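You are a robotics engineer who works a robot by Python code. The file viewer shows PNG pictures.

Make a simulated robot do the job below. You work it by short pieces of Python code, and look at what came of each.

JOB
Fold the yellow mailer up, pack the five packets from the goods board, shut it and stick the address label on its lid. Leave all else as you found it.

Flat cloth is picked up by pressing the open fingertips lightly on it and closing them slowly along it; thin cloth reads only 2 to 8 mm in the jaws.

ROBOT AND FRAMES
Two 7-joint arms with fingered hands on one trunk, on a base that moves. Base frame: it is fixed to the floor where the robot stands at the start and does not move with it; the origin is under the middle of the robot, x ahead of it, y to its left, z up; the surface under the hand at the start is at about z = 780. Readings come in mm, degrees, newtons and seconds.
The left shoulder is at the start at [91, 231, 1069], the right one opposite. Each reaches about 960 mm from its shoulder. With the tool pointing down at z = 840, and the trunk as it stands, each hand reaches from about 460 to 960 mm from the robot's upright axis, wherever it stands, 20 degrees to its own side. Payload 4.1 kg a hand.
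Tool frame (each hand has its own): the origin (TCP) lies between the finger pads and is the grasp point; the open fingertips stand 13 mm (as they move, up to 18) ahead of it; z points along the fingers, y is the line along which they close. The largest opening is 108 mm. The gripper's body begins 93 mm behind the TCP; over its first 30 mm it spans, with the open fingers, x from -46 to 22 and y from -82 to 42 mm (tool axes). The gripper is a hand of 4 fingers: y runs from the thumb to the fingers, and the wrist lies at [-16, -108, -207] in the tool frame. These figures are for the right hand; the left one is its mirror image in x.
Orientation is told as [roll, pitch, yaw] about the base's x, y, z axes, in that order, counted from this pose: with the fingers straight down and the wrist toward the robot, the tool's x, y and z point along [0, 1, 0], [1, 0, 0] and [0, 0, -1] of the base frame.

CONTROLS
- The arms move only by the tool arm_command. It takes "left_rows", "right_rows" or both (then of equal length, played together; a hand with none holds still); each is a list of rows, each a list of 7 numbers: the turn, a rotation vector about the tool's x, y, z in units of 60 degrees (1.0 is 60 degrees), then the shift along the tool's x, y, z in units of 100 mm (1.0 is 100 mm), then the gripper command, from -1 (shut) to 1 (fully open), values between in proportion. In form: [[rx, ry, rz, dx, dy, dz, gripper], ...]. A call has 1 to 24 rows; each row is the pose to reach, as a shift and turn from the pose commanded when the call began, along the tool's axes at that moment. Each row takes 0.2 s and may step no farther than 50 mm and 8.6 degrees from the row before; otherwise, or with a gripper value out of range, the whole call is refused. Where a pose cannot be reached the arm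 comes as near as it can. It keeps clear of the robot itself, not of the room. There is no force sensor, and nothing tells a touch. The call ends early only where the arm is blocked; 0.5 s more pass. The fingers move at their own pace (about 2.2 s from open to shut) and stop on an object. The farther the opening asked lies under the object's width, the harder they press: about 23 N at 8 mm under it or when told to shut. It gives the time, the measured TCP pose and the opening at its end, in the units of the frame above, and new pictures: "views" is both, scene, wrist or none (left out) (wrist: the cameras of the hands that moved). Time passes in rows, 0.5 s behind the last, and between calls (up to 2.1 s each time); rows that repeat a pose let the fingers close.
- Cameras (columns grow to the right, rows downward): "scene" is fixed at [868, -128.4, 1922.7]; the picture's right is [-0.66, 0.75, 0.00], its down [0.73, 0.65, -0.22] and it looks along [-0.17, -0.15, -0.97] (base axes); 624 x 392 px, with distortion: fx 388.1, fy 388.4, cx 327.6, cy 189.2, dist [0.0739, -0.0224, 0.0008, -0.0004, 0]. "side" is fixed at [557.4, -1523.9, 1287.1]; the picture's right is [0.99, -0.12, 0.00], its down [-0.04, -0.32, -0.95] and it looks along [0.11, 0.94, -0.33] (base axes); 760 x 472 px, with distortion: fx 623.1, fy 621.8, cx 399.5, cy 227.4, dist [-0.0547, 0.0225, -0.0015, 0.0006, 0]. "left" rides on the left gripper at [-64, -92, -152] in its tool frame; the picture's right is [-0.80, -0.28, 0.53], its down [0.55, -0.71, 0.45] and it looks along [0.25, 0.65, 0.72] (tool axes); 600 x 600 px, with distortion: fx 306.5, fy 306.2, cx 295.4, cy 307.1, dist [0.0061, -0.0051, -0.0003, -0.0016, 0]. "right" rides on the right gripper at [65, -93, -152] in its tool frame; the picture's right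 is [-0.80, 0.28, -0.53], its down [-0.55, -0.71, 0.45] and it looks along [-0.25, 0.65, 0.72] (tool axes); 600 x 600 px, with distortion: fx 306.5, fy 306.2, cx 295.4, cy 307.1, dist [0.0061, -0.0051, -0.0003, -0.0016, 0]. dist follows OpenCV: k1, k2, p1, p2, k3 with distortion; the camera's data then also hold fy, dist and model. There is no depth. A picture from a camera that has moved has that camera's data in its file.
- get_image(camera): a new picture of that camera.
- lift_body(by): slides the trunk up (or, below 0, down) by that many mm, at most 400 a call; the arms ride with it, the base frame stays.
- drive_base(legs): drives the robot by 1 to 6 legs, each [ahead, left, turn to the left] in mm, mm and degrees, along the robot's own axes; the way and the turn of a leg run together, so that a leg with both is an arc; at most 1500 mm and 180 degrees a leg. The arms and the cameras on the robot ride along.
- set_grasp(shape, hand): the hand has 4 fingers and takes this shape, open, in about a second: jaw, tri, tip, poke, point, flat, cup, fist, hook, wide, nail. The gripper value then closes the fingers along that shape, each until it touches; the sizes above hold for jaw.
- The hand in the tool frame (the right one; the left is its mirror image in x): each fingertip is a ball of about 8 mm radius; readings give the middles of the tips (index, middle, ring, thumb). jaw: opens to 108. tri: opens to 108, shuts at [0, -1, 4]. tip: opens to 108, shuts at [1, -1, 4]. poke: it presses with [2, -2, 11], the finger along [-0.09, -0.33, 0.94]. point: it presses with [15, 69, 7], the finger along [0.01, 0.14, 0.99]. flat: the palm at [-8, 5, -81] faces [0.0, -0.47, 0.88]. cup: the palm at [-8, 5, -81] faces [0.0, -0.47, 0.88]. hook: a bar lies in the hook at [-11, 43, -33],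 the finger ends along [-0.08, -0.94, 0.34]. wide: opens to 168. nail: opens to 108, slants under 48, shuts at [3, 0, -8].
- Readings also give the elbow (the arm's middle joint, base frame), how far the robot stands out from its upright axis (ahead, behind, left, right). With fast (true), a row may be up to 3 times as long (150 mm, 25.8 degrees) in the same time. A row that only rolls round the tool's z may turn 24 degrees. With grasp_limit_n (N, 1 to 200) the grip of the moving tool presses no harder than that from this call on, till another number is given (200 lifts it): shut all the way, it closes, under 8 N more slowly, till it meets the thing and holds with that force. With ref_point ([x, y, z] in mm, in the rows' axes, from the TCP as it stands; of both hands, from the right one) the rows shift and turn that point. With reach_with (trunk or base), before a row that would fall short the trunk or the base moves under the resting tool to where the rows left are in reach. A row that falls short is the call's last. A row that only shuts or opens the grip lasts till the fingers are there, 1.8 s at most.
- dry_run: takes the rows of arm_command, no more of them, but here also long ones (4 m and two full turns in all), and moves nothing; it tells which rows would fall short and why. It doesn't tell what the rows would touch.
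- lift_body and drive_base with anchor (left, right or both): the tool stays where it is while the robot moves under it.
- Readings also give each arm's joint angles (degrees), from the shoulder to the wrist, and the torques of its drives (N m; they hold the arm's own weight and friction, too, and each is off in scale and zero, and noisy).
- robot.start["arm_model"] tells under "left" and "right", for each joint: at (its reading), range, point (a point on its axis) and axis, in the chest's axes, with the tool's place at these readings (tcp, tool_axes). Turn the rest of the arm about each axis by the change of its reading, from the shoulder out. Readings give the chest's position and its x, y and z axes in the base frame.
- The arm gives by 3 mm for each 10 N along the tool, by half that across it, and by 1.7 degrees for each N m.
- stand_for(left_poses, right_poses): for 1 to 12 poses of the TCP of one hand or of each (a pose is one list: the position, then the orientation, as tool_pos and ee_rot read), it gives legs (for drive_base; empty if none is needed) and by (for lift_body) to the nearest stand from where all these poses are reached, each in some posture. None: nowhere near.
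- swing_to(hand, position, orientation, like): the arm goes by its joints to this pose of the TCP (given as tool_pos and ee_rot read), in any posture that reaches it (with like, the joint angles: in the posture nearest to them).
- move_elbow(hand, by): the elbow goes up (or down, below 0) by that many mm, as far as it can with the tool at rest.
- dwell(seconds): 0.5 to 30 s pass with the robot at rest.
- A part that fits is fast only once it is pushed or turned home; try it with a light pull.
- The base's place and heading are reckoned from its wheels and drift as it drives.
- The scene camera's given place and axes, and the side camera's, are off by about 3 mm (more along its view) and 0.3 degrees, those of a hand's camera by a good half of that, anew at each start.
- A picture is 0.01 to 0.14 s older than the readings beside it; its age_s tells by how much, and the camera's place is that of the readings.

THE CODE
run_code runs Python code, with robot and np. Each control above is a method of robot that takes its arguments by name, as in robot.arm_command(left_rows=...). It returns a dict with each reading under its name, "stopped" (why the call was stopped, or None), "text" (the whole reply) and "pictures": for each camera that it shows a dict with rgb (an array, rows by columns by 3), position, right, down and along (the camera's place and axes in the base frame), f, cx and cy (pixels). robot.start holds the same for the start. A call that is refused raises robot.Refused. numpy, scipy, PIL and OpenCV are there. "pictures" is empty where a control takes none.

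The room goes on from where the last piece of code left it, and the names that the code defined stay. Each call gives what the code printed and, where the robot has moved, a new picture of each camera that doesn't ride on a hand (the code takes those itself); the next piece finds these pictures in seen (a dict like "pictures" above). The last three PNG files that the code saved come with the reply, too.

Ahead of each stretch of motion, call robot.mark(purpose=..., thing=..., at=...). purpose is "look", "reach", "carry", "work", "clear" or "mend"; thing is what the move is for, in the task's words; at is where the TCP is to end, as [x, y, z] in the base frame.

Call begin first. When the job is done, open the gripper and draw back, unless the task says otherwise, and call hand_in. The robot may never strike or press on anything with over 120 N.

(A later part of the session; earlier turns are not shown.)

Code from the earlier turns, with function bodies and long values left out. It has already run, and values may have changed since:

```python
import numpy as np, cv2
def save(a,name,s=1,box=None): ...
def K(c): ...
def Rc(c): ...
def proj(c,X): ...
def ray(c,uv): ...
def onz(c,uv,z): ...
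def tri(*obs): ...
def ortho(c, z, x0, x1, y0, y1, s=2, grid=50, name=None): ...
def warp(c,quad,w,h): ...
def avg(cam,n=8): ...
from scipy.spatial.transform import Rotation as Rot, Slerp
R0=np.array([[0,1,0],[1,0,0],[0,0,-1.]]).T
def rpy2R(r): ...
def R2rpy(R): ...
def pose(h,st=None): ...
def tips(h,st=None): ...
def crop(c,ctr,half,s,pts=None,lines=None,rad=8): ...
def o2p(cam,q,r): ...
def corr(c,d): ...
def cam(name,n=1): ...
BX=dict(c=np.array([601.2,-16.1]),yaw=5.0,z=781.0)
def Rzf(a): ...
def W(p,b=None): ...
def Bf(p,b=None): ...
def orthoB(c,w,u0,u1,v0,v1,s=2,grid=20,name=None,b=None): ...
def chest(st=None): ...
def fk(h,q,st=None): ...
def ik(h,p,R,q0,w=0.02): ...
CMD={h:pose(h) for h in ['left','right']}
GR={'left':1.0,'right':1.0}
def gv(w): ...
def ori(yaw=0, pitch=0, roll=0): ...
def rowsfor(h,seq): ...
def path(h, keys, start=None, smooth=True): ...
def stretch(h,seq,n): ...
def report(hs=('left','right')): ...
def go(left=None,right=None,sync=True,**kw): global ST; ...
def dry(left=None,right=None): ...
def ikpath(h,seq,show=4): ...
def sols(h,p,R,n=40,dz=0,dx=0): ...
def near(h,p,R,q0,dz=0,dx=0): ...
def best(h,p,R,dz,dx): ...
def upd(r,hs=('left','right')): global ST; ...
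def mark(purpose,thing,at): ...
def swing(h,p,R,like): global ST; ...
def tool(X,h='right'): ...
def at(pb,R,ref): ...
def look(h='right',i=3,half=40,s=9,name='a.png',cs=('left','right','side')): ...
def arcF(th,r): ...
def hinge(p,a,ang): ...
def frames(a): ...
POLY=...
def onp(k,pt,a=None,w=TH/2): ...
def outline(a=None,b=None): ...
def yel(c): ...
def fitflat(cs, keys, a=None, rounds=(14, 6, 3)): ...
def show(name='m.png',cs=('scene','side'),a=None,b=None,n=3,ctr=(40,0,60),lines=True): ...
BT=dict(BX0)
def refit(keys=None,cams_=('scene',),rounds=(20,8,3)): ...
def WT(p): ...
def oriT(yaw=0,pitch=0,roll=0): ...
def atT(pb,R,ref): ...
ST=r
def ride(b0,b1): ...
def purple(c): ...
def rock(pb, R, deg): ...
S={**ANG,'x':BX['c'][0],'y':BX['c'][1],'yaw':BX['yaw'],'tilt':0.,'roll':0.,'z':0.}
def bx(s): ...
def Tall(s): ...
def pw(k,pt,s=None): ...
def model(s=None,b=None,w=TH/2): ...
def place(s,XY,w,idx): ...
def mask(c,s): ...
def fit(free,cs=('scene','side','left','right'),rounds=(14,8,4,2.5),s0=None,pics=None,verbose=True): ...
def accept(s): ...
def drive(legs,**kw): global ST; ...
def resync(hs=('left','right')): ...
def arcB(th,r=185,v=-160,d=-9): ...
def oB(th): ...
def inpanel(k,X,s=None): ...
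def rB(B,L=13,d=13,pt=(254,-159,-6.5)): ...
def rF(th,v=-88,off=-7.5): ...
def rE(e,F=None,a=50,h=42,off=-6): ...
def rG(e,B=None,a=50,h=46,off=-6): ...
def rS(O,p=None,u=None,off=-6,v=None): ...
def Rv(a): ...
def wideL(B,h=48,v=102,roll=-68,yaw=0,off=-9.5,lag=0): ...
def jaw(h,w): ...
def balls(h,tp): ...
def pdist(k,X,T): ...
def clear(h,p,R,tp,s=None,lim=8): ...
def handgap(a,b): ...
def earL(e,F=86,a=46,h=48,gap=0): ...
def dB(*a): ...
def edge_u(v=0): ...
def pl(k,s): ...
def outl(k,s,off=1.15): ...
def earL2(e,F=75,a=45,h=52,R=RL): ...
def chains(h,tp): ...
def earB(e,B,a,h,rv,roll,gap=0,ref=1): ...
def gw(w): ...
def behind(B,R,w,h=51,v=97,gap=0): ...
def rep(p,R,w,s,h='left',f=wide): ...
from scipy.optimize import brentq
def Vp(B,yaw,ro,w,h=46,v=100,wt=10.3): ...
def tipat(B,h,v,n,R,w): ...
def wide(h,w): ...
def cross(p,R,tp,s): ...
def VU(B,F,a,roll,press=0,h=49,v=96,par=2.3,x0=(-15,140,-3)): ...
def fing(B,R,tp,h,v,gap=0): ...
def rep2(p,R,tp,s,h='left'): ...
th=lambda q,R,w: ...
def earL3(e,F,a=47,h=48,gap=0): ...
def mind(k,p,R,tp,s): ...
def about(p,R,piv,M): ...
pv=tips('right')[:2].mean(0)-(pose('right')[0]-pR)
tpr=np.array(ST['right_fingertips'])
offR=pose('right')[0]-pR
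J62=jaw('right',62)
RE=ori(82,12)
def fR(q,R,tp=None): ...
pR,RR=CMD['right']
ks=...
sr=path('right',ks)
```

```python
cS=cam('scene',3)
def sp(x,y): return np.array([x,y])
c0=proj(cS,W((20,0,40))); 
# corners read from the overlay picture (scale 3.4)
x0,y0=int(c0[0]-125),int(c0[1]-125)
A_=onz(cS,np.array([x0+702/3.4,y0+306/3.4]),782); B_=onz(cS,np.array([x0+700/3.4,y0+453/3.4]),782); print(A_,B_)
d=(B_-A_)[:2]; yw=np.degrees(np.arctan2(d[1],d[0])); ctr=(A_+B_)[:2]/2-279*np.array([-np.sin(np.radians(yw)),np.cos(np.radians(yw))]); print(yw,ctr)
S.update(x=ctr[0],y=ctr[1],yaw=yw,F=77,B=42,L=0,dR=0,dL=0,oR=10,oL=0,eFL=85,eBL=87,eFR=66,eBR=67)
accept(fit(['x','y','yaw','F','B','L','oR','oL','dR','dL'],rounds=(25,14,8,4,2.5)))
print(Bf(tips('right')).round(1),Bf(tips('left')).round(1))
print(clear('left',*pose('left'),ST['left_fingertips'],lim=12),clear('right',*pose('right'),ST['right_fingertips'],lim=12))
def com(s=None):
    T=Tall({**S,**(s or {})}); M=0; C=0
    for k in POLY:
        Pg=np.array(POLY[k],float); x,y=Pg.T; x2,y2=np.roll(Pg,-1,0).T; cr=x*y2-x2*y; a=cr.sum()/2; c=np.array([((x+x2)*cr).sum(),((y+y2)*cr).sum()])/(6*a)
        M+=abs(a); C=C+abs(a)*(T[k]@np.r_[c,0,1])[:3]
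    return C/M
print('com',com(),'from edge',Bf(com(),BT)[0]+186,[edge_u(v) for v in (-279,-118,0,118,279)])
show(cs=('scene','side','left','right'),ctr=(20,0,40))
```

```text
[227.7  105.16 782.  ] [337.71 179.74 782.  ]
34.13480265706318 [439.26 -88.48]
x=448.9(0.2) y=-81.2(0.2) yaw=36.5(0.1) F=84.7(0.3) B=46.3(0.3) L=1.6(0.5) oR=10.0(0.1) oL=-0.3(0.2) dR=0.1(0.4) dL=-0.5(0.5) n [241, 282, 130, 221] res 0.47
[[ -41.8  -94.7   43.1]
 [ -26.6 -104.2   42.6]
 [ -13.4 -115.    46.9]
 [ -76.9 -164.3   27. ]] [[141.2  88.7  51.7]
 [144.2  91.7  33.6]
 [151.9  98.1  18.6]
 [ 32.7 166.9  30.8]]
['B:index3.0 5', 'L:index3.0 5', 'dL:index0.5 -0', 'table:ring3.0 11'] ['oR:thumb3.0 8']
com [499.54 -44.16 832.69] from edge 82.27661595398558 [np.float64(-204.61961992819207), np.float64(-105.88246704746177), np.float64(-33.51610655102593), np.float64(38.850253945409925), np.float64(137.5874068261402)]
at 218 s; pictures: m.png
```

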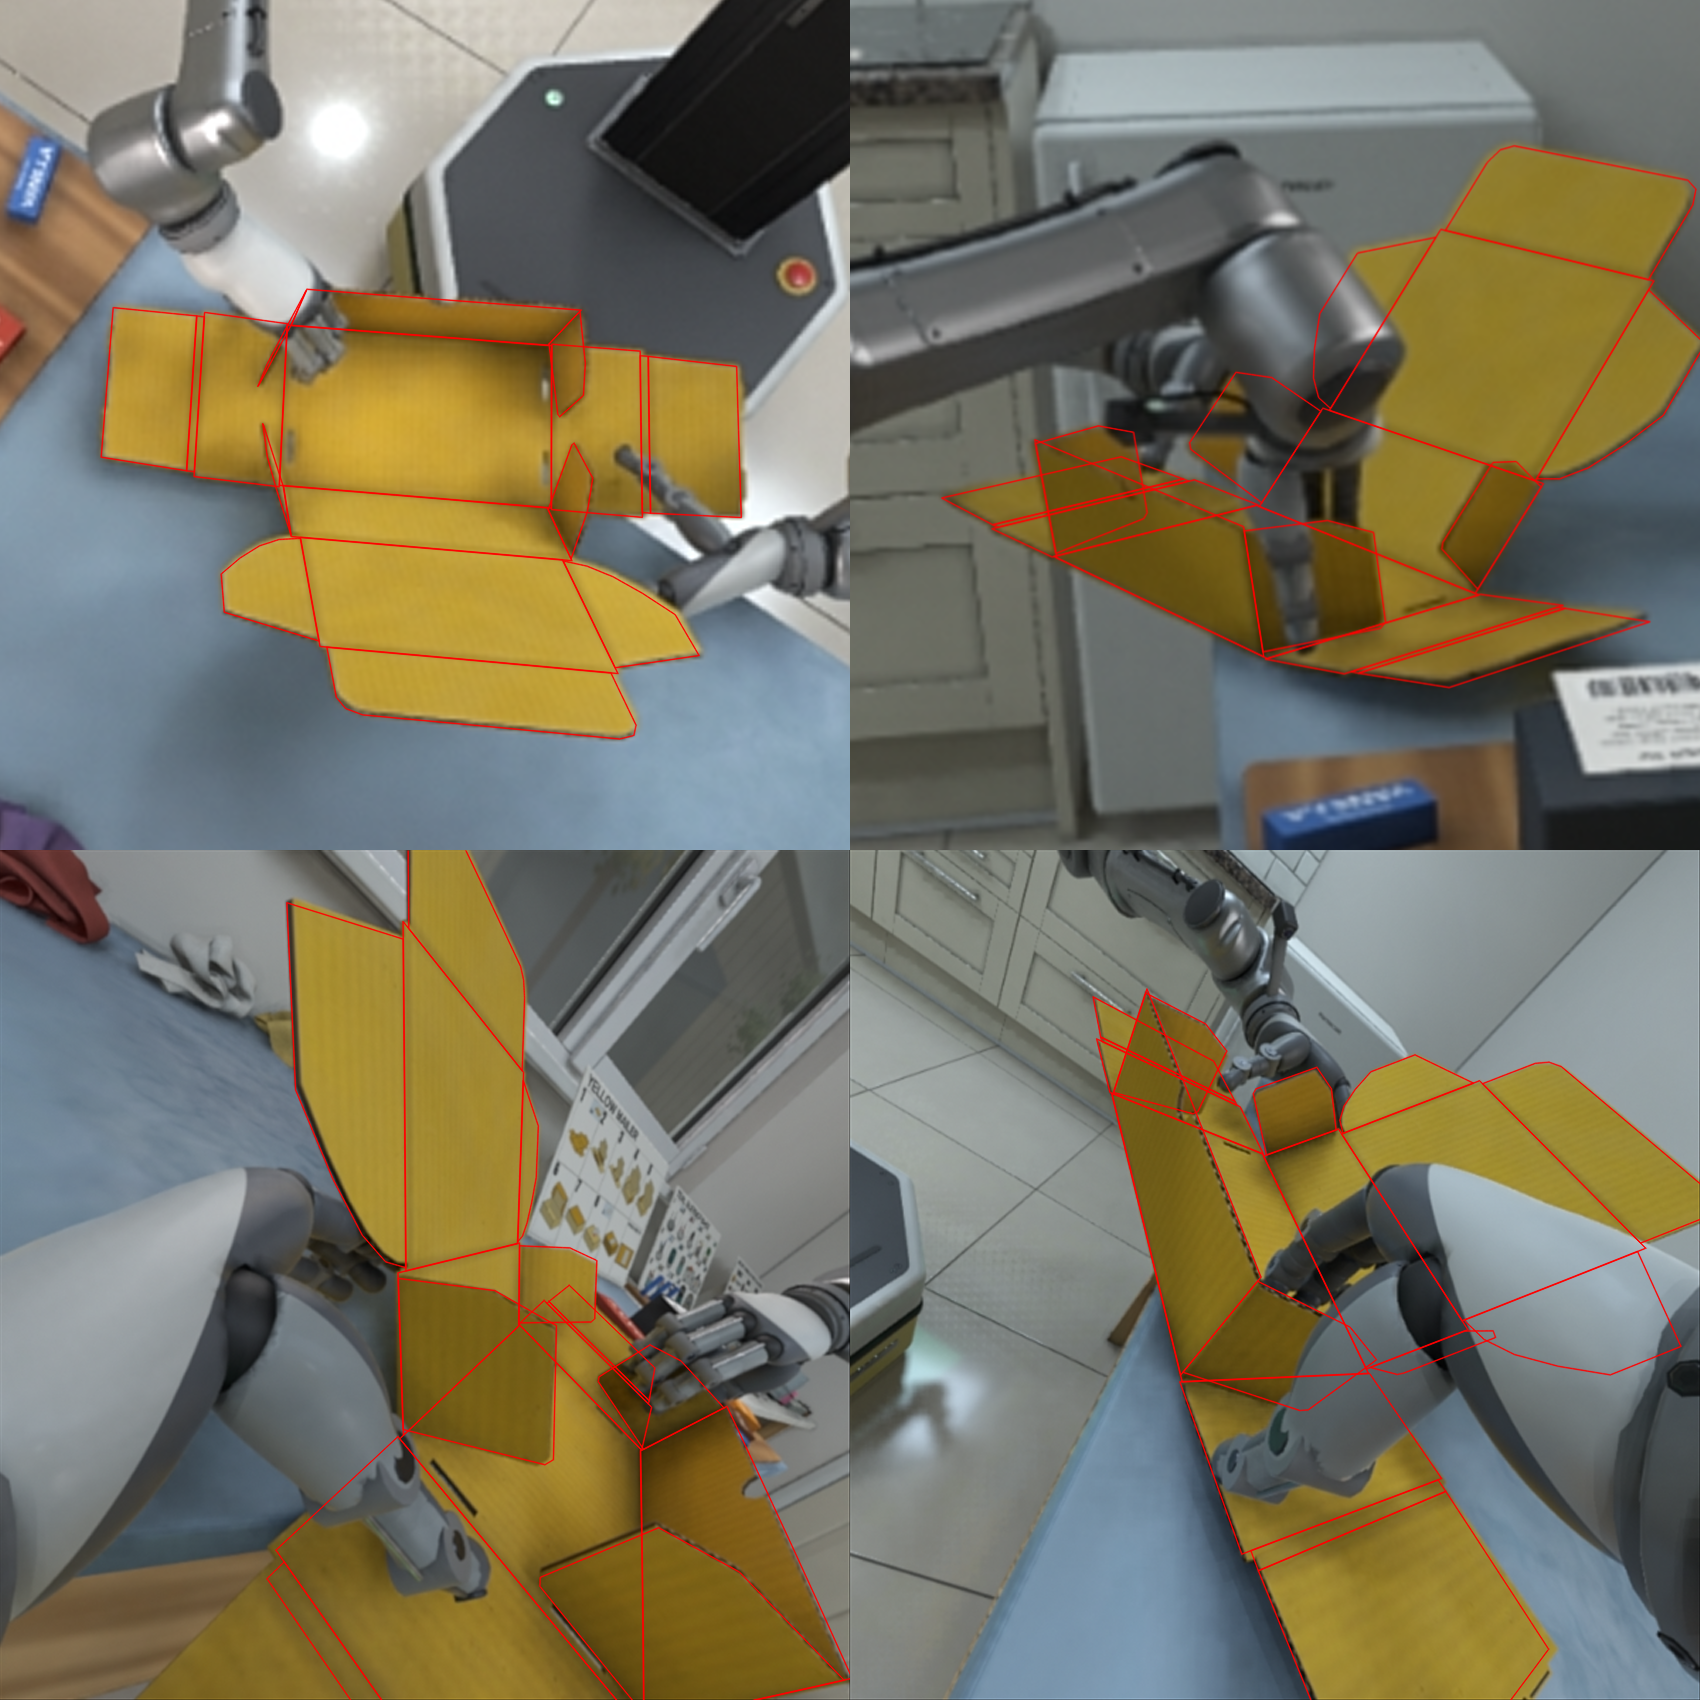

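```python
UE=edge_u()
T90=wide('left',90)
pL,RL=CMD['left']; print(Rot.from_matrix(Rzf(-BX['yaw'])@RL@R0.T).as_euler('xzy',degrees=True))
Rl=Rv(34)@ori(-20,0,-76); pl_=fing(S['B'],Rl,T90,52,101,gap=4); rep2(pl_,Rl,T90,{})
sl=path('left',[(pl_,Rl,gw(90),9,8)])
for a in sl: rep2(a[0],a[1],wide('left',84*(a[2]+1)),{})
pR,RR=CMD['right']; RP=ori(0,0); uF=-74-56*np.cos(np.radians(S['F']))
sr=path('right',[(pR+dB(0,0,40),None,None,22),(pR+dB(-3,12,72),ori(44,8),None,24),(W((uF,-48,112)),ori(6,0),gv(50),26),(W((uF,-40,92)),RP,gv(50),20),(W((uF,-40,58)),RP,gv(40),18)])
for a in sr: rep2(a[0],a[1],jaw('right',54*(a[2]+1)),{},'right')
ikpath('right',sr,3); ikpath('left',sl,3); dry(left=sl,right=sr)
```

```text
[-74.92 -33.3   -2.8 ]
[ 89. 120.  62.] [[132.0, 96.0, 43.0], [123.0, 101.0, 26.0], [116.0, 107.0, 11.0], [44.0, 138.0, 85.0]] ['B:index3.0 4', 'L:index3.0 6', 'table:ring2.0 -1'] gap 227
[ 86. 127.  44.] [[140.0, 90.0, 51.0], [142.0, 94.0, 32.0], [146.0, 101.0, 15.0], [32.0, 163.0, 39.0]] ['B:index3.0 5', 'L:index3.0 4', 'dL:index0.5 2', 'table:ring3.0 7'] gap 235
[ 86. 126.  47.] [[140.0, 90.0, 49.0], [140.0, 94.0, 29.0], [142.0, 102.0, 12.0], [32.0, 159.0, 46.0]] ['B:index3.0 6', 'L:index3.0 5', 'dL:index0.5 5', 'table:ring3.0 4'] gap 235
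[ 87. 125.  49.] [[139.0, 90.0, 47.0], [138.0, 95.0, 28.0], [138.0, 102.0, 10.0], [33.0, 155.0, 53.0]] ['B:index3.0 6', 'L:index3.0 6', 'dL:index0.5 8', 'table:ring3.0 2'] gap 235
[ 87. 124.  52.] [[138.0, 92.0, 45.0], [136.0, 96.0, 26.0], [134.0, 104.0, 9.0], [34.0, 151.0, 60.0]] ['B:index3.0 7', 'L:index3.0 7', 'table:ring3.0 1'] gap 235
[ 88. 123.  55.] [[137.0, 93.0, 44.0], [133.0, 98.0, 26.0], [130.0, 105.0, 9.0], [36.0, 148.0, 67.0]] ['B:index3.0 7', 'L:index3.0 7', 'table:ring2.0 0'] gap 233
[ 88. 122.  57.] [[136.0, 94.0, 44.0], [130.0, 99.0, 25.0], [126.0, 106.0, 9.0], [38.0, 144.0, 73.0]] ['B:index3.0 6', 'L:index3.0 7', 'table:ring2.0 -1'] gap 231
[ 89. 121.  60.] [[134.0, 95.0, 43.0], [127.0, 100.0, 26.0], [121.0, 107.0, 10.0], [41.0, 141.0, 79.0]] ['B:index3.0 5', 'L:index3.0 7', 'table:ring2.0 -1'] gap 229
[ 89. 120.  62.] [[132.0, 96.0, 43.0], [123.0, 101.0, 26.0], [116.0, 107.0, 11.0], [44.0, 138.0, 85.0]] ['B:index3.0 4', 'L:index3.0 6', 'table:ring2.0 -1'] gap 227
[ -57. -131.   62.] [[-43.0, -94.0, 66.0], [-26.0, -105.0, 66.0], [-12.0, -116.0, 70.0], [-76.0, -164.0, 51.0]] [] gap 237
[ -58. -130.   82.] [[-42.0, -94.0, 87.0], [-26.0, -105.0, 87.0], [-12.0, -116.0, 90.0], [-77.0, -163.0, 72.0]] [] gap 240
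[ -59. -123.  103.] [[-40.0, -88.0, 105.0], [-25.0, -101.0, 105.0], [-12.0, -114.0, 109.0], [-83.0, -153.0, 94.0]] [] gap 240
[ -62. -112.  113.] [[-39.0, -81.0, 114.0], [-26.0, -95.0, 114.0], [-15.0, -109.0, 117.0], [-89.0, -140.0, 106.0]] [] gap 237
[-66. -99. 113.] [[-40.0, -71.0, 112.0], [-29.0, -87.0, 112.0], [-19.0, -103.0, 116.0], [-95.0, -122.0, 107.0]] [] gap 230
[-69. -86. 112.] [[-41.0, -62.0, 111.0], [-32.0, -79.0, 111.0], [-24.0, -96.0, 115.0], [-100.0, -105.0, 107.0]] [] gap 224
[-73. -73. 112.] [[-43.0, -53.0, 110.0], [-36.0, -71.0, 110.0], [-30.0, -88.0, 114.0], [-105.0, -87.0, 108.0]] [] gap 219
[-76. -60. 112.] [[-45.0, -44.0, 109.0], [-41.0, -62.0, 109.0], [-37.0, -80.0, 113.0], [-109.0, -70.0, 109.0]] [] gap 215
[-79. -47. 110.] [[-47.0, -35.0, 106.0], [-45.0, -54.0, 106.0], [-44.0, -72.0, 110.0], [-112.0, -53.0, 108.0]] [] gap 211
[-79. -40.  92.] [[-46.0, -31.0, 88.0], [-46.0, -50.0, 88.0], [-46.0, -69.0, 92.0], [-112.0, -43.0, 90.0]] [] gap 204
[-79. -40.  75.] [[-49.0, -31.0, 71.0], [-49.0, -50.0, 71.0], [-49.0, -68.0, 75.0], [-110.0, -42.0, 73.0]] [] gap 200
[-79. -40.  58.] [[-51.0, -31.0, 54.0], [-51.0, -50.0, 54.0], [-51.0, -68.0, 58.0], [-107.0, -42.0, 56.0]] [] gap 197
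0 [ 41.  53. -35.  94. 107. -71. -59.] err 0.0 elbow [ 184. -503. 1027.]
3 [ 40.  59. -36. 111.  95. -63. -32.] err 0.0 elbow [ 166. -530. 1052.]
6 [ 35.  58. -37. 126.  66. -63.   7.] err 0.0 elbow [ 147. -531. 1027.]
9 [ 31.  51. -41. 133.  42. -75.  33.] err 0.0 elbow [ 142. -504.  978.]
11 [ 28.  49. -43. 130.  38. -72.  32.] err 0.0 elbow [ 129. -499.  961.]
0 [  6.  30. -29. 114.  48. -26.  64.] err 0.0 elbow [ 12. 417. 841.]
3 [  4.  24. -24. 116.  45. -35.  77.] err 0.0 elbow [ -2. 383. 823.]
6 [  2.  18. -21. 118.  41. -43.  90.] err 0.0 elbow [-11. 349. 810.]
7 [  2.  16. -20. 118.  40. -46.  94.] err 0.0 elbow [-12. 338. 807.]
every row is in reach
left fingertips at the last pose, as now bent (base frame): [[509.0, 82.0, 814.0], [501.0, 80.0, 798.0], [492.0, 83.0, 783.0], [390.0, 57.0, 871.0]]
right fingertips at the last pose, as now bent (base frame): [[433.0, -132.0, 836.0], [445.0, -146.0, 836.0], [455.0, -160.0, 840.0], [378.0, -189.0, 837.0]]
at 218 s; pictures: scene, side
```

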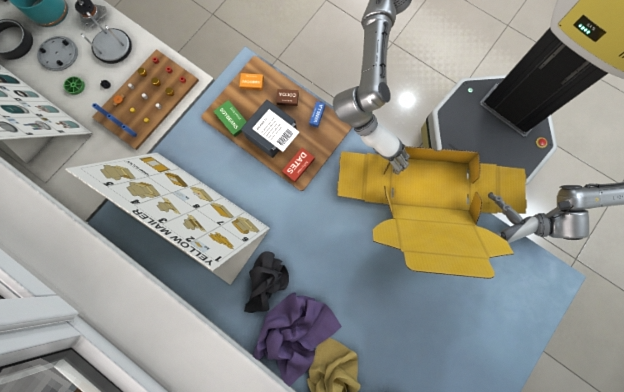

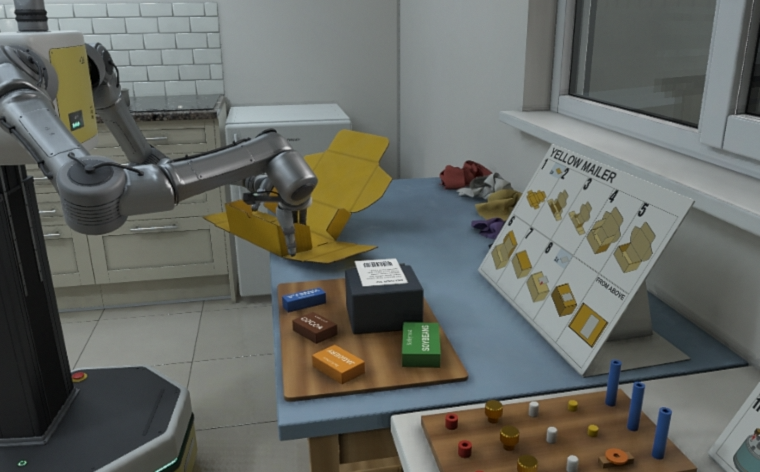

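```python
mark('mend','yellow mailer: pinch the front wall',sr[-1][0])
go(right=sr+[(sr[-1][0],RP,gv(w)) for w in (30,20,10,0,0,0)],grasp_limit_n=20)
accept(fit(['x','y','yaw','F','B','L','oR','oL','dR','dL'],rounds=(14,8,4,2.5)))
print(Bf(tips('right')).round(1),ST['right_fingertips'],Bf(tips('left')).round(1))
show(cs=('scene','side','left','right'),ctr=(20,0,40))
```

```text
left box [ 86.6 127.5  40.3] err [ 1.1 -0.5 -1.3] rot err [ 0.  -0.4 -0.1] w 119.2 q [6.9, 32.4, -31.0, 114.2, 49.9, -23.1, 59.5]
right box [-79.1 -41.3  59.8] err [ 0.1 -1.3  1.8] rot err [-0.1 -0.1  0.1] w 6.1 q [31.5, 53.4, -47.6, 131.1, 39.1, -69.0, 35.7]
x=448.8(0.2) y=-82.4(0.2) yaw=36.6(0.1) F=84.4(0.3) B=46.0(0.4) L=1.1(0.5) oR=10.3(0.2) oL=0.2(0.2) dR=0.2(0.4) dL=0.7(0.5) n [260, 272, 132, 116] res 0.44
[[-70.3 -32.3  55.8]
 [-69.7 -49.9  56.8]
 [-69.9 -68.   59.8]
 [-84.6 -37.5  58.9]] [[7.9, 8.0, 4.0], [-9.7, 8.6, 3.0], [-27.8, 8.4, 0.0], [2.7, -6.3, 0.9]] [[142.3  89.5  51.6]
 [145.4  92.6  33.5]
 [151.7 100.1  18.5]
 [ 33.9 168.   30.7]]
at 225 s; pictures: scene, side, m.png
```

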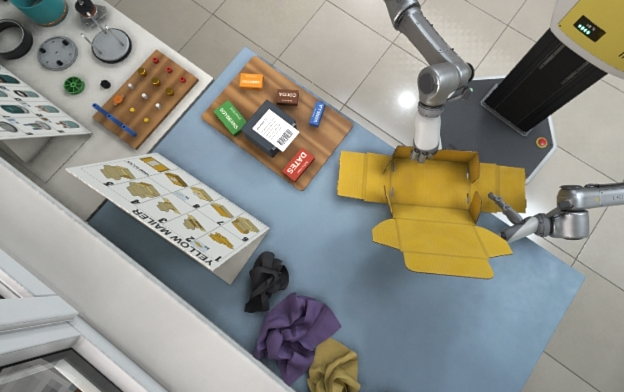

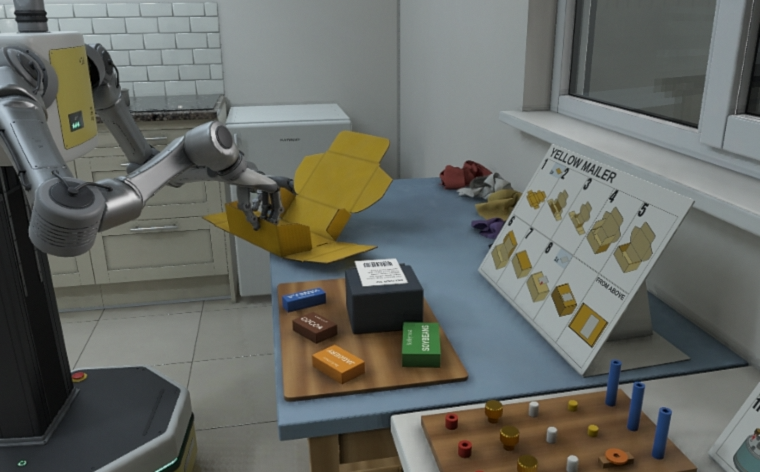

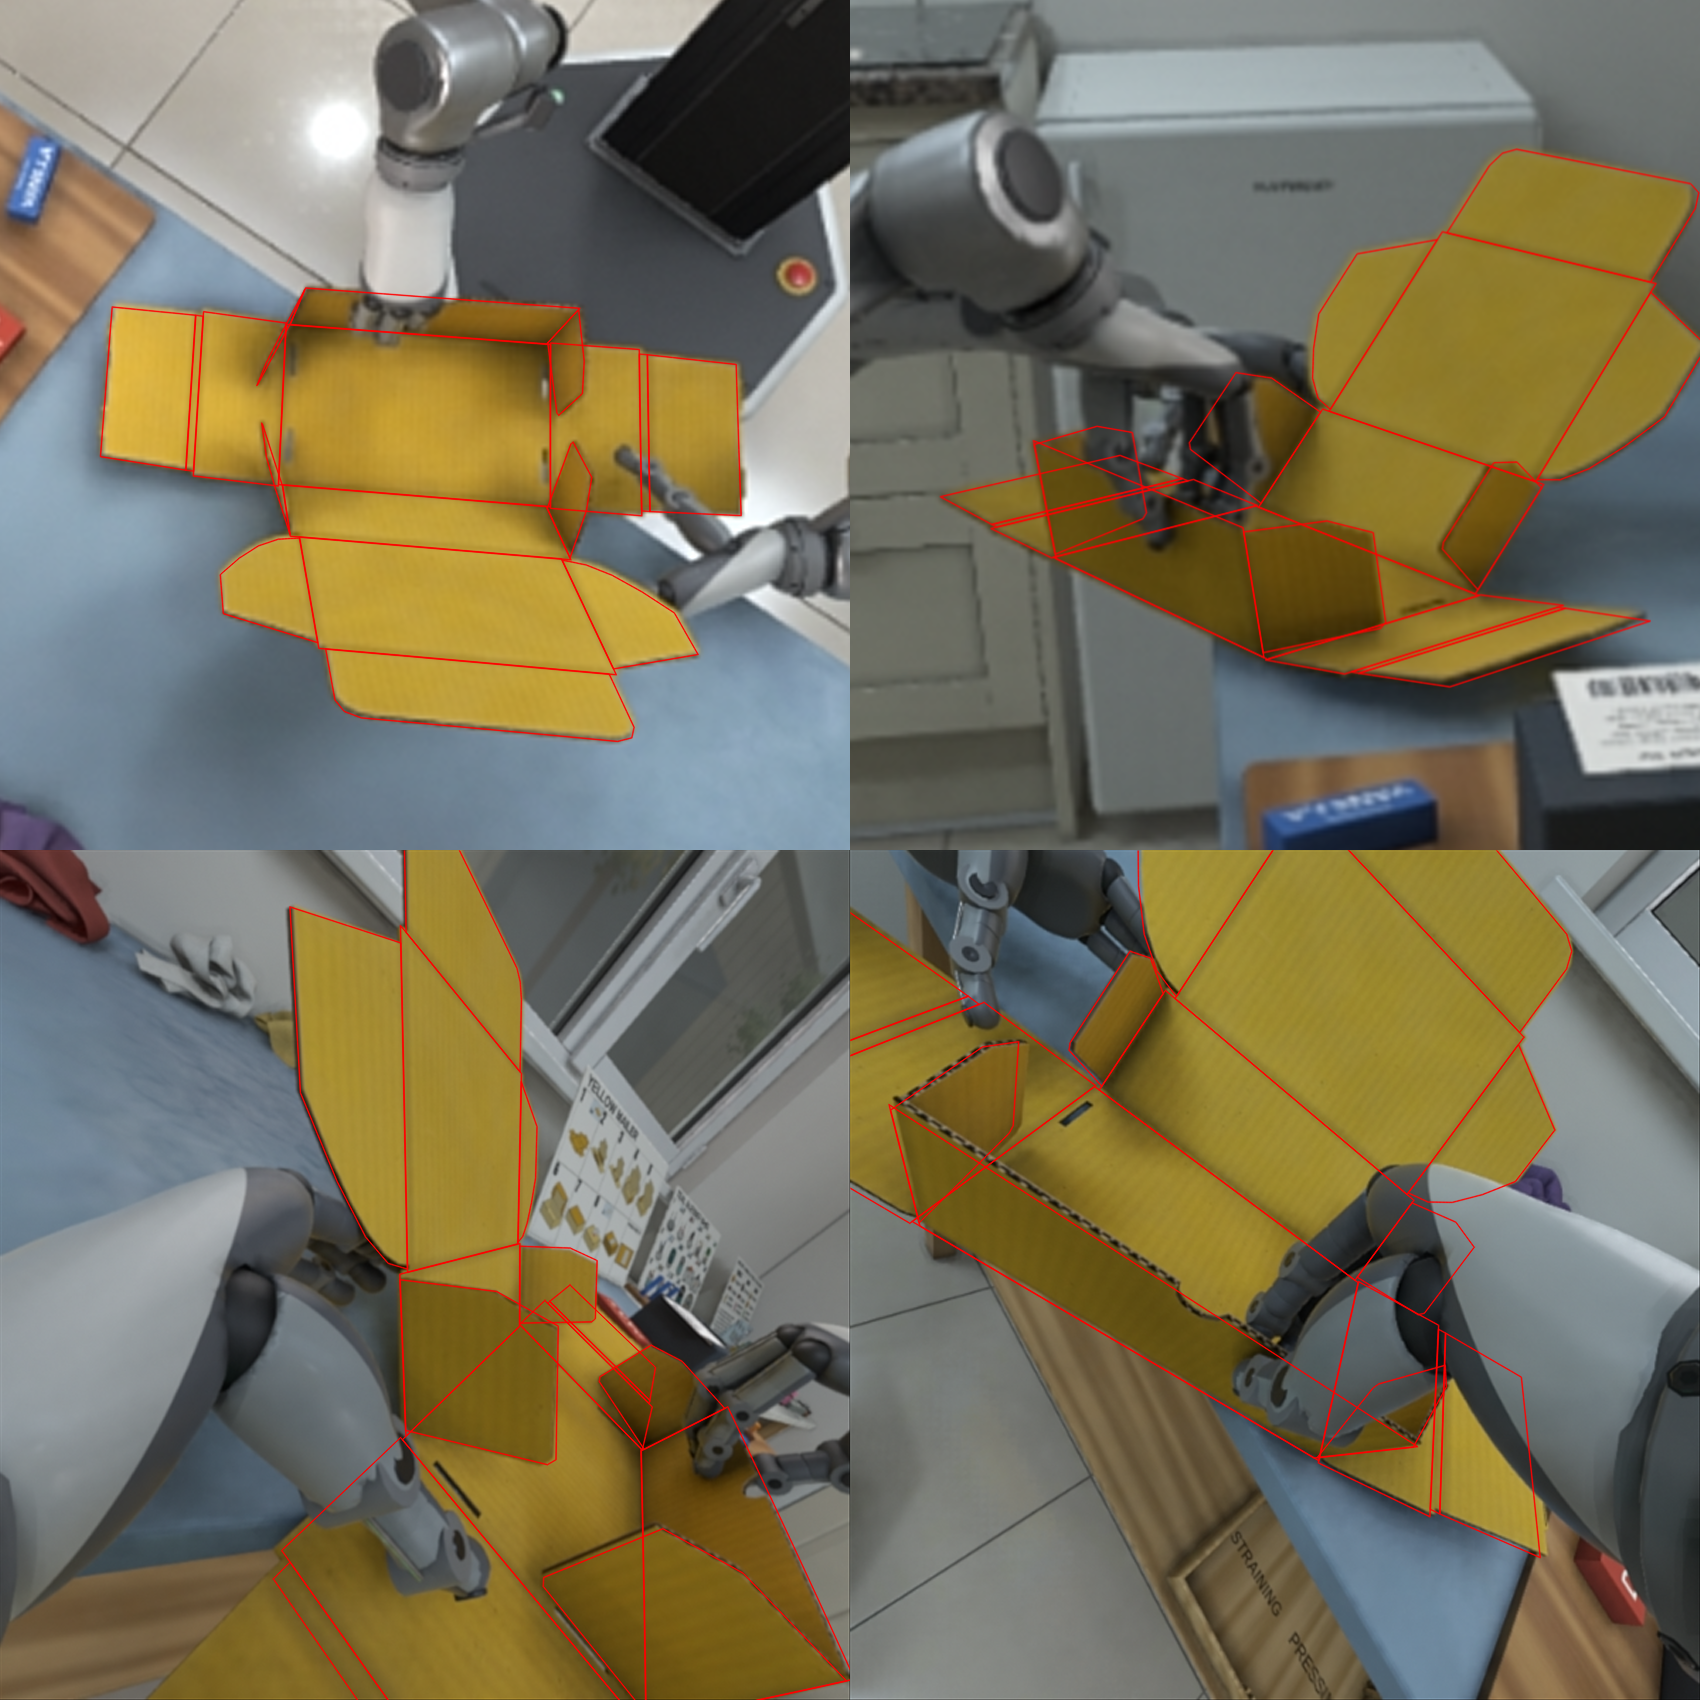

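```python
b0=dict(BX); tgt=np.array([488,-15.]); 
def rigid(p,R,t):
    M=Rzf((12-b0['yaw'])*t); c0=np.r_[b0['c'],781]; c=np.r_[b0['c']+(tgt-b0['c'])*t,781]; return c+M@(p-c0),M@R
pL,RL=CMD['left']; pR,RR=CMD['right']; pv=tips('left')[0]
ts=np.linspace(0,1,13)[1:]; ts=3*ts**2-2*ts**3
sl=[(*rigid(*about(pL+dB(3,0,0)*t,RL,pv,Rzf(6*t)),t),GR['left']) for t in ts]; sr=[(*rigid(pR,RR,t),-1) for t in ts]
ikpath('left',sl,4); ikpath('right',sr,4)
mark('mend','yellow mailer: slide it back onto the table',sr[-1][0])
go(left=sl,right=sr)
S.update(x=tgt[0],y=tgt[1],yaw=12)
accept(fit(['x','y','yaw','F','B','L','oR','oL','dR','dL'],rounds=(20,14,8,4,2.5))); UE=edge_u(); print([edge_u(v) for v in (-265,0,140,265)])
print(Bf(tips('right')).round(1),Bf(tips('left')).round(1),clear('left',*pose('left'),ST['left_fingertips'],lim=12))
show(cs=('scene','side','left','right'),ctr=(20,0,40))
```

```text
0 [  8.  33. -31. 114.  51. -23.  60.] err 0.0 elbow [ 22. 432. 849.]
4 [ 19.  43. -36. 105.  85. -20.  37.] err 0.0 elbow [ 91. 477. 906.]
8 [ 27.  36. -25.  86. 109. -42.  11.] err 0.0 elbow [142. 440. 908.]
11 [ 30.  34. -23.  79. 112. -49.   6.] err 0.0 elbow [164. 427. 915.]
0 [ 31.  53. -48. 130.  38. -69.  36.] err 0.0 elbow [ 138. -510.  983.]
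4 [ 33.  46. -50. 130.  30. -78.  47.] err 0.0 elbow [ 156. -475.  956.]
8 [ 35.  36. -53. 127.  20. -90.  58.] err 0.0 elbow [ 181. -418.  928.]
11 [ 36.  33. -55. 126.  18. -93.  62.] err 0.0 elbow [ 189. -397.  921.]
left box [202.8 108.4  39.2] err [ 1.8  1.7 -2.4] rot err [-0.3 -0.1  0.1] w 119.2 q [31.0, 37.1, -26.9, 79.0, 116.7, -45.8, 3.9]
right box [-17.8  28.9  58.3] err [-2.   1.   0.3] rot err [0.1 0.  0.2] w 5.5 q [36.4, 33.2, -55.2, 127.0, 17.9, -93.6, 62.6]
x=484.7(0.1) y=-17.2(0.2) yaw=10.4(0.1) F=86.5(0.3) B=45.8(0.4) L=0.6(0.5) oR=10.1(0.1) oL=0.4(0.2) dR=-0.4(0.4) dL=2.6(0.6) n [244, 275, 135, 142] res 0.47
[np.float64(-95.36045172019205), np.float64(-70.12628670414615), np.float64(-56.79502971453701), np.float64(-44.89212168810026)]
[[-68.3 -31.8  55.1]
 [-66.9 -47.8  55.1]
 [-68.3 -66.2  58.9]
 [-82.2 -36.9  57.4]] [[146.4  98.2  50.2]
 [148.9 101.6  32.1]
 [153.4 108.8  16.9]
 [ 28.3 161.2  29.9]] ['B:index3.0 10', 'L:index3.0 9', 'dL:index0.7 4', 'table:ring3.0 9']
at 228 s; pictures: scene, side, m.png
```

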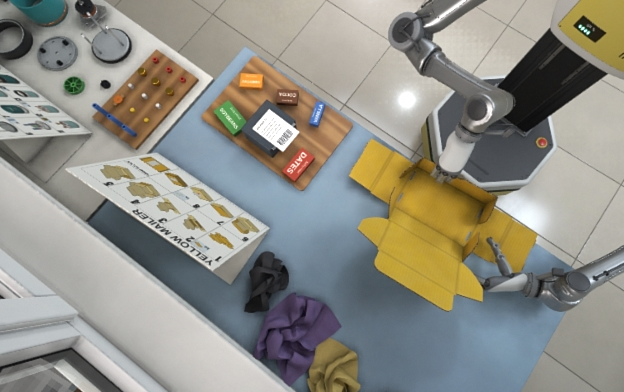

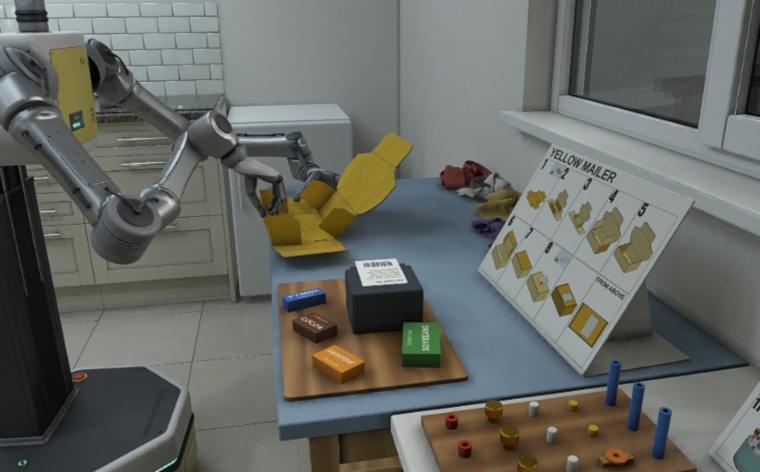

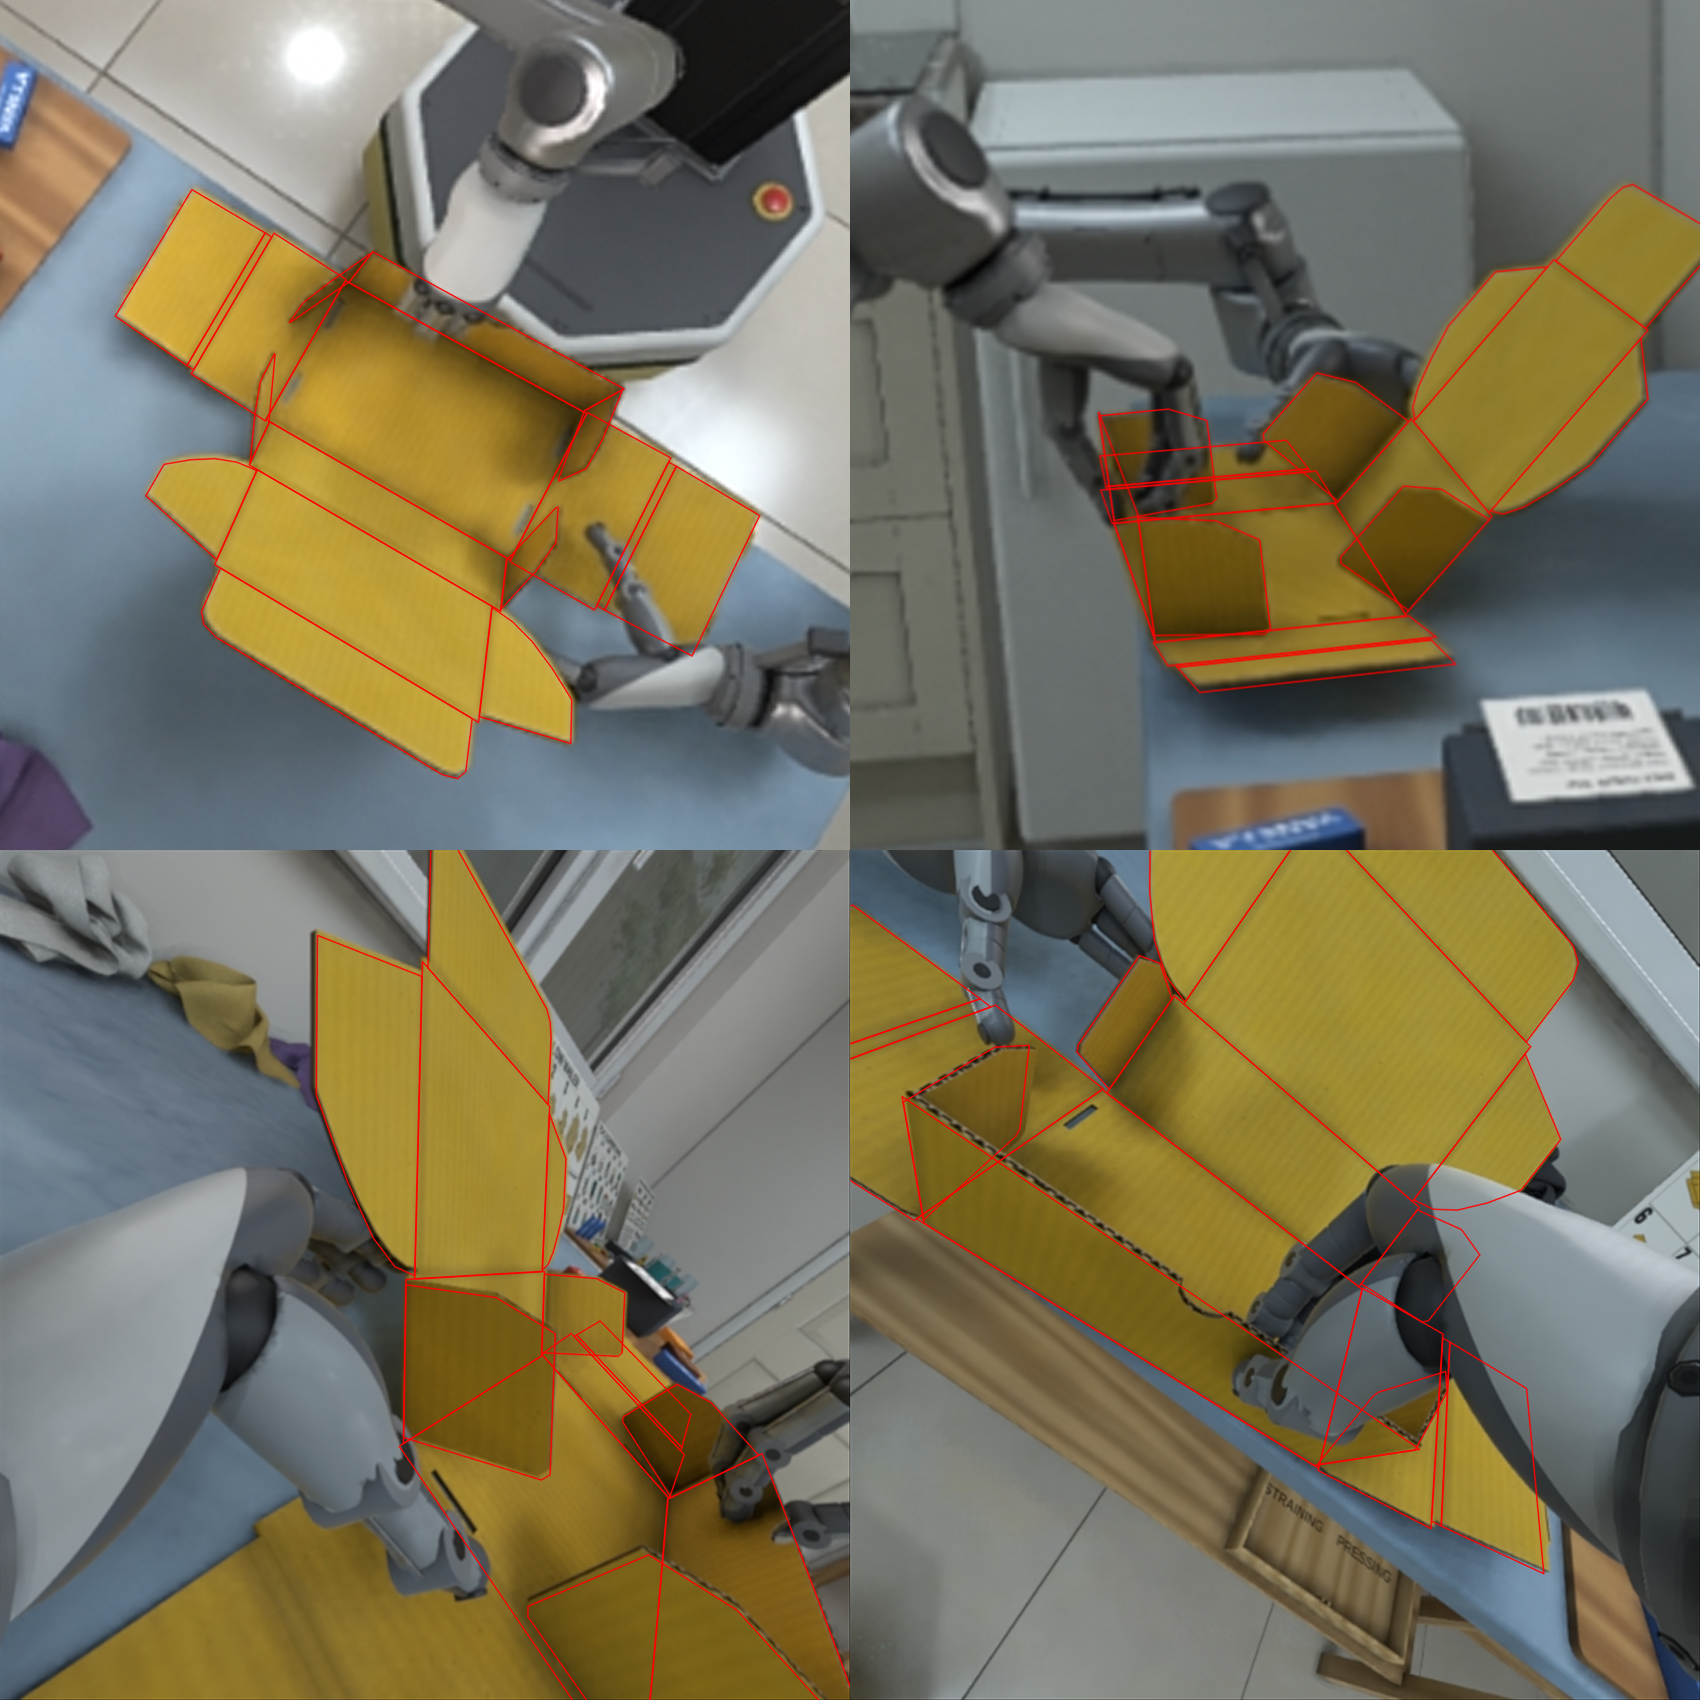

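```python
T92=wide('left',92)
def Vp(B,yaw,ro,tp,h,v,wt):
    f=lambda pit:(lambda R:Bf(fing(B,R,tp,h,v)+R@tp[3])[2]-wt)(Rv(-pit)@ori(yaw,0,ro))
    pit=brentq(f,-35,40,xtol=0.05); R=Rv(-pit)@ori(yaw,0,ro); return fing(B,R,tp,h,v),R,pit
for yaw,ro,h in ((-21,-62,40),(-21,-68,40),(-22,-56,38),(-21,-62,35)):
    p,R,pit=Vp(90.3,yaw,ro,T92,h,99,11.8); print(yaw,ro,h,'pit %.1f'%pit); rep2(p,R,T92,{'B':90.3})
    P,Rr,N=balls('left',T92); X=Bf(P@R.T+p); print('  palm low',(X[:,2]-Rr)[np.array([n[:3] in('pal','cam') for n in N])].min().round(0),'wrist',Bf(p+R@np.array([16,-108,-207])).round(0), ik('left',p,R,np.array(ST['left_joint angles']))[0].round(0))
ks=[];Bs=[]
for B,yaw,ro,h,v,wt in ((47,-25,-75,58,100,42),(58,-23,-72,50,99,42),(70,-22,-68,45,99,36),(81,-21.5,-64,41,99,26),(90.3,-21,-62,38,99,14)):
    p,R,pit=Vp(B,yaw,ro,T92,h,v,wt); ks.append((p,R,gw(92),10)); print(B,'pit %.1f'%pit,end=' '); rep2(p,R,T92,{'B':B})
```

```text
-21 -62 40 pit 19.6
[ 41. 116.  35.] [[83.0, 90.0, 56.0], [92.0, 99.0, 41.0], [101.0, 109.0, 29.0], [-4.0, 137.0, 12.0]] ['B:index3.0 0', 'eFL:thumb3.0 8', 'dL:index0.5 3', 'oL:thumb3.0 1', 'table:thumb3.0 4'] gap 161
  palm low 38.0 wrist [-18. 333. 102.] [ 18.  34. -25. 104.  76. -33.  16.]
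-21 -68 40 pit 19.6
[ 41. 117.  35.] [[83.0, 92.0, 57.0], [92.0, 99.0, 41.0], [100.0, 108.0, 28.0], [-4.0, 138.0, 12.0]] ['B:index3.0 0', 'eFL:thumb3.0 8', 'oL:thumb3.0 1', 'table:thumb3.0 4'] gap 162
  palm low 25.0 wrist [ -8. 341.  84.] [ 21.  40. -30. 100.  96. -27.   5.]
-22 -56 38 pit 18.5
[ 41. 116.  33.] [[83.0, 89.0, 53.0], [92.0, 99.0, 39.0], [101.0, 110.0, 28.0], [-4.0, 139.0, 12.0]] ['B:index3.0 0', 'L:index1.5 8', 'eBL:index1.3 8', 'dL:index0.3 -2', 'oL:thumb3.0 1', 'table:thumb3.0 4'] gap 160
  palm low 51.0 wrist [-22. 324. 120.] [ 17.  31. -23. 106.  64. -40.  21.]
-21 -62 35 pit 16.6
[ 40. 116.  32.] [[83.0, 90.0, 52.0], [91.0, 99.0, 36.0], [99.0, 109.0, 24.0], [-6.0, 137.0, 12.0]] ['B:index3.0 0', 'eFL:thumb3.0 8', 'dL:index0.5 6', 'oL:thumb3.0 1', 'table:thumb3.0 4'] gap 162
  palm low 37.0 wrist [-15. 333. 102.] [ 18.  35. -26. 103.  76. -34.  19.]
47 pit -5.6 [ 84. 123.  44.] [[129.0, 95.0, 47.0], [130.0, 100.0, 28.0], [132.0, 107.0, 11.0], [34.0, 146.0, 42.0]] ['B:index3.0 -0', 'L:index2.8 2', 'dL:index2.5 5', 'table:ring3.0 3'] gap 180
58 pit -2.8 [ 70. 120.  46.] [[116.0, 93.0, 51.0], [118.0, 99.0, 33.0], [121.0, 106.0, 16.0], [20.0, 141.0, 42.0]] ['B:index3.0 -0', 'L:index2.5 6', 'dL:index0.7 6'] gap 171
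70 pit 3.1 [ 57. 118.  45.] [[103.0, 92.0, 55.0], [107.0, 99.0, 37.0], [112.0, 108.0, 22.0], [8.0, 139.0, 36.0]] ['B:index3.0 0', 'dL:index0.7 6'] gap 167
81 pit 9.9 [ 47. 117.  41.] [[92.0, 91.0, 55.0], [98.0, 99.0, 39.0], [105.0, 109.0, 25.0], [-1.0, 138.0, 26.0]] ['B:index3.0 0', 'dL:index0.5 5'] gap 165
90.3 pit 17.1 [ 40. 116.  35.] [[83.0, 90.0, 55.0], [91.0, 99.0, 39.0], [100.0, 109.0, 27.0], [-6.0, 137.0, 14.0]] ['B:index3.0 -0', 'eFL:thumb3.0 7', 'dL:index0.5 5', 'oL:thumb3.0 4', 'table:thumb3.0 6'] gap 161
at 228 s; pictures: none, as the robot has not moved
```

```python
pV,RV,pit=Vp(92,-21,-62,T92,38,99,11.8); pV2,RV2,pit2=Vp(92,-21,-62,T92,34,99,1.5); print(pit,pit2)
ks[0]=(ks[0][0]+dB(5,0,1),ks[0][1],gw(92),5,4); ks[-1]=(pV+dB(0,0,1),RV,gw(92),8)
sl=path('left',ks+[(pV2,RV2,None,2.5,3)])
pR,RR=CMD['right']; sr=path('right',[(pR+[0,0,-4],None,None,2)])
mark('work','yellow mailer: hold the back wall upright',sl[-1][0])
go(left=sl,right=sr,sync=False)
S.update(B=88,oR=3)
accept(fit(['x','y','yaw','F','B','L','oR','oL','dR','dL'],rounds=(20,14,8,4,2.5)))
print(Bf(tips('right')).round(1),Bf(tips('left')).round(1),ST['left_fingertips'],T92.round(1),ST['left_joint torques'],clear('left',*pose('left'),ST['left_fingertips'],lim=12))
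show(cs=('scene','side','left','right'),ctr=(20,0,40))
```

```text
18.712694461740288 22.523310731629763
left box [ 40.3 119.   36.5] err [-0.6  2.7  9.9] rot err [-0.4  2.5  0.4] w 89.6 q [25.1, 46.8, -43.3, 104.1, 78.0, -14.8, 24.9]
right box [-79.1 -40.1  58.8] err [-5.5 -0.6  4.8] rot err [ 0.3 -0.3  0.3] w 5.5 q [36.2, 33.3, -55.3, 126.3, 17.6, -92.7, 62.4]
x=482.8(0.1) y=-16.3(0.2) yaw=11.3(0.1) F=86.0(0.3) B=88.7(0.4) L=0.0(0.6) oR=6.8(0.1) oL=0.5(0.3) dR=-0.7(0.4) dL=1.0(0.7) n [178, 270, 110, 100] res 0.45
[[-70.6 -32.4  55.6]
 [-70.7 -49.6  55.5]
 [-70.9 -67.   59.3]
 [-84.4 -37.6  57.9]] [[ 85.3  90.7  58. ]
 [ 95.2  97.3  44. ]
 [104.1 109.3  32.8]
 [ -0.8 136.8  14.1]] [[-8.8, 53.0, 3.9], [9.5, 54.8, 4.8], [27.5, 54.6, -0.2], [5.3, -53.1, 2.5]] [[ -9.2  52.9   3.9]
 [ 10.4  53.    3.5]
 [ 28.2  53.4   0.6]
 [  6.3 -54.2   1.7]] [5.24, 13.71, 0.44, -8.72, -3.21, -2.29, -3.27] ['B:index3.0 1', 'L:index1.7 8', 'eBL:index1.5 9', 'eFL:thumb3.0 8', 'dL:index0.5 1', 'oL:thumb3.0 4', 'table:thumb3.0 6']
at 232 s; pictures: scene, side, m.png
```

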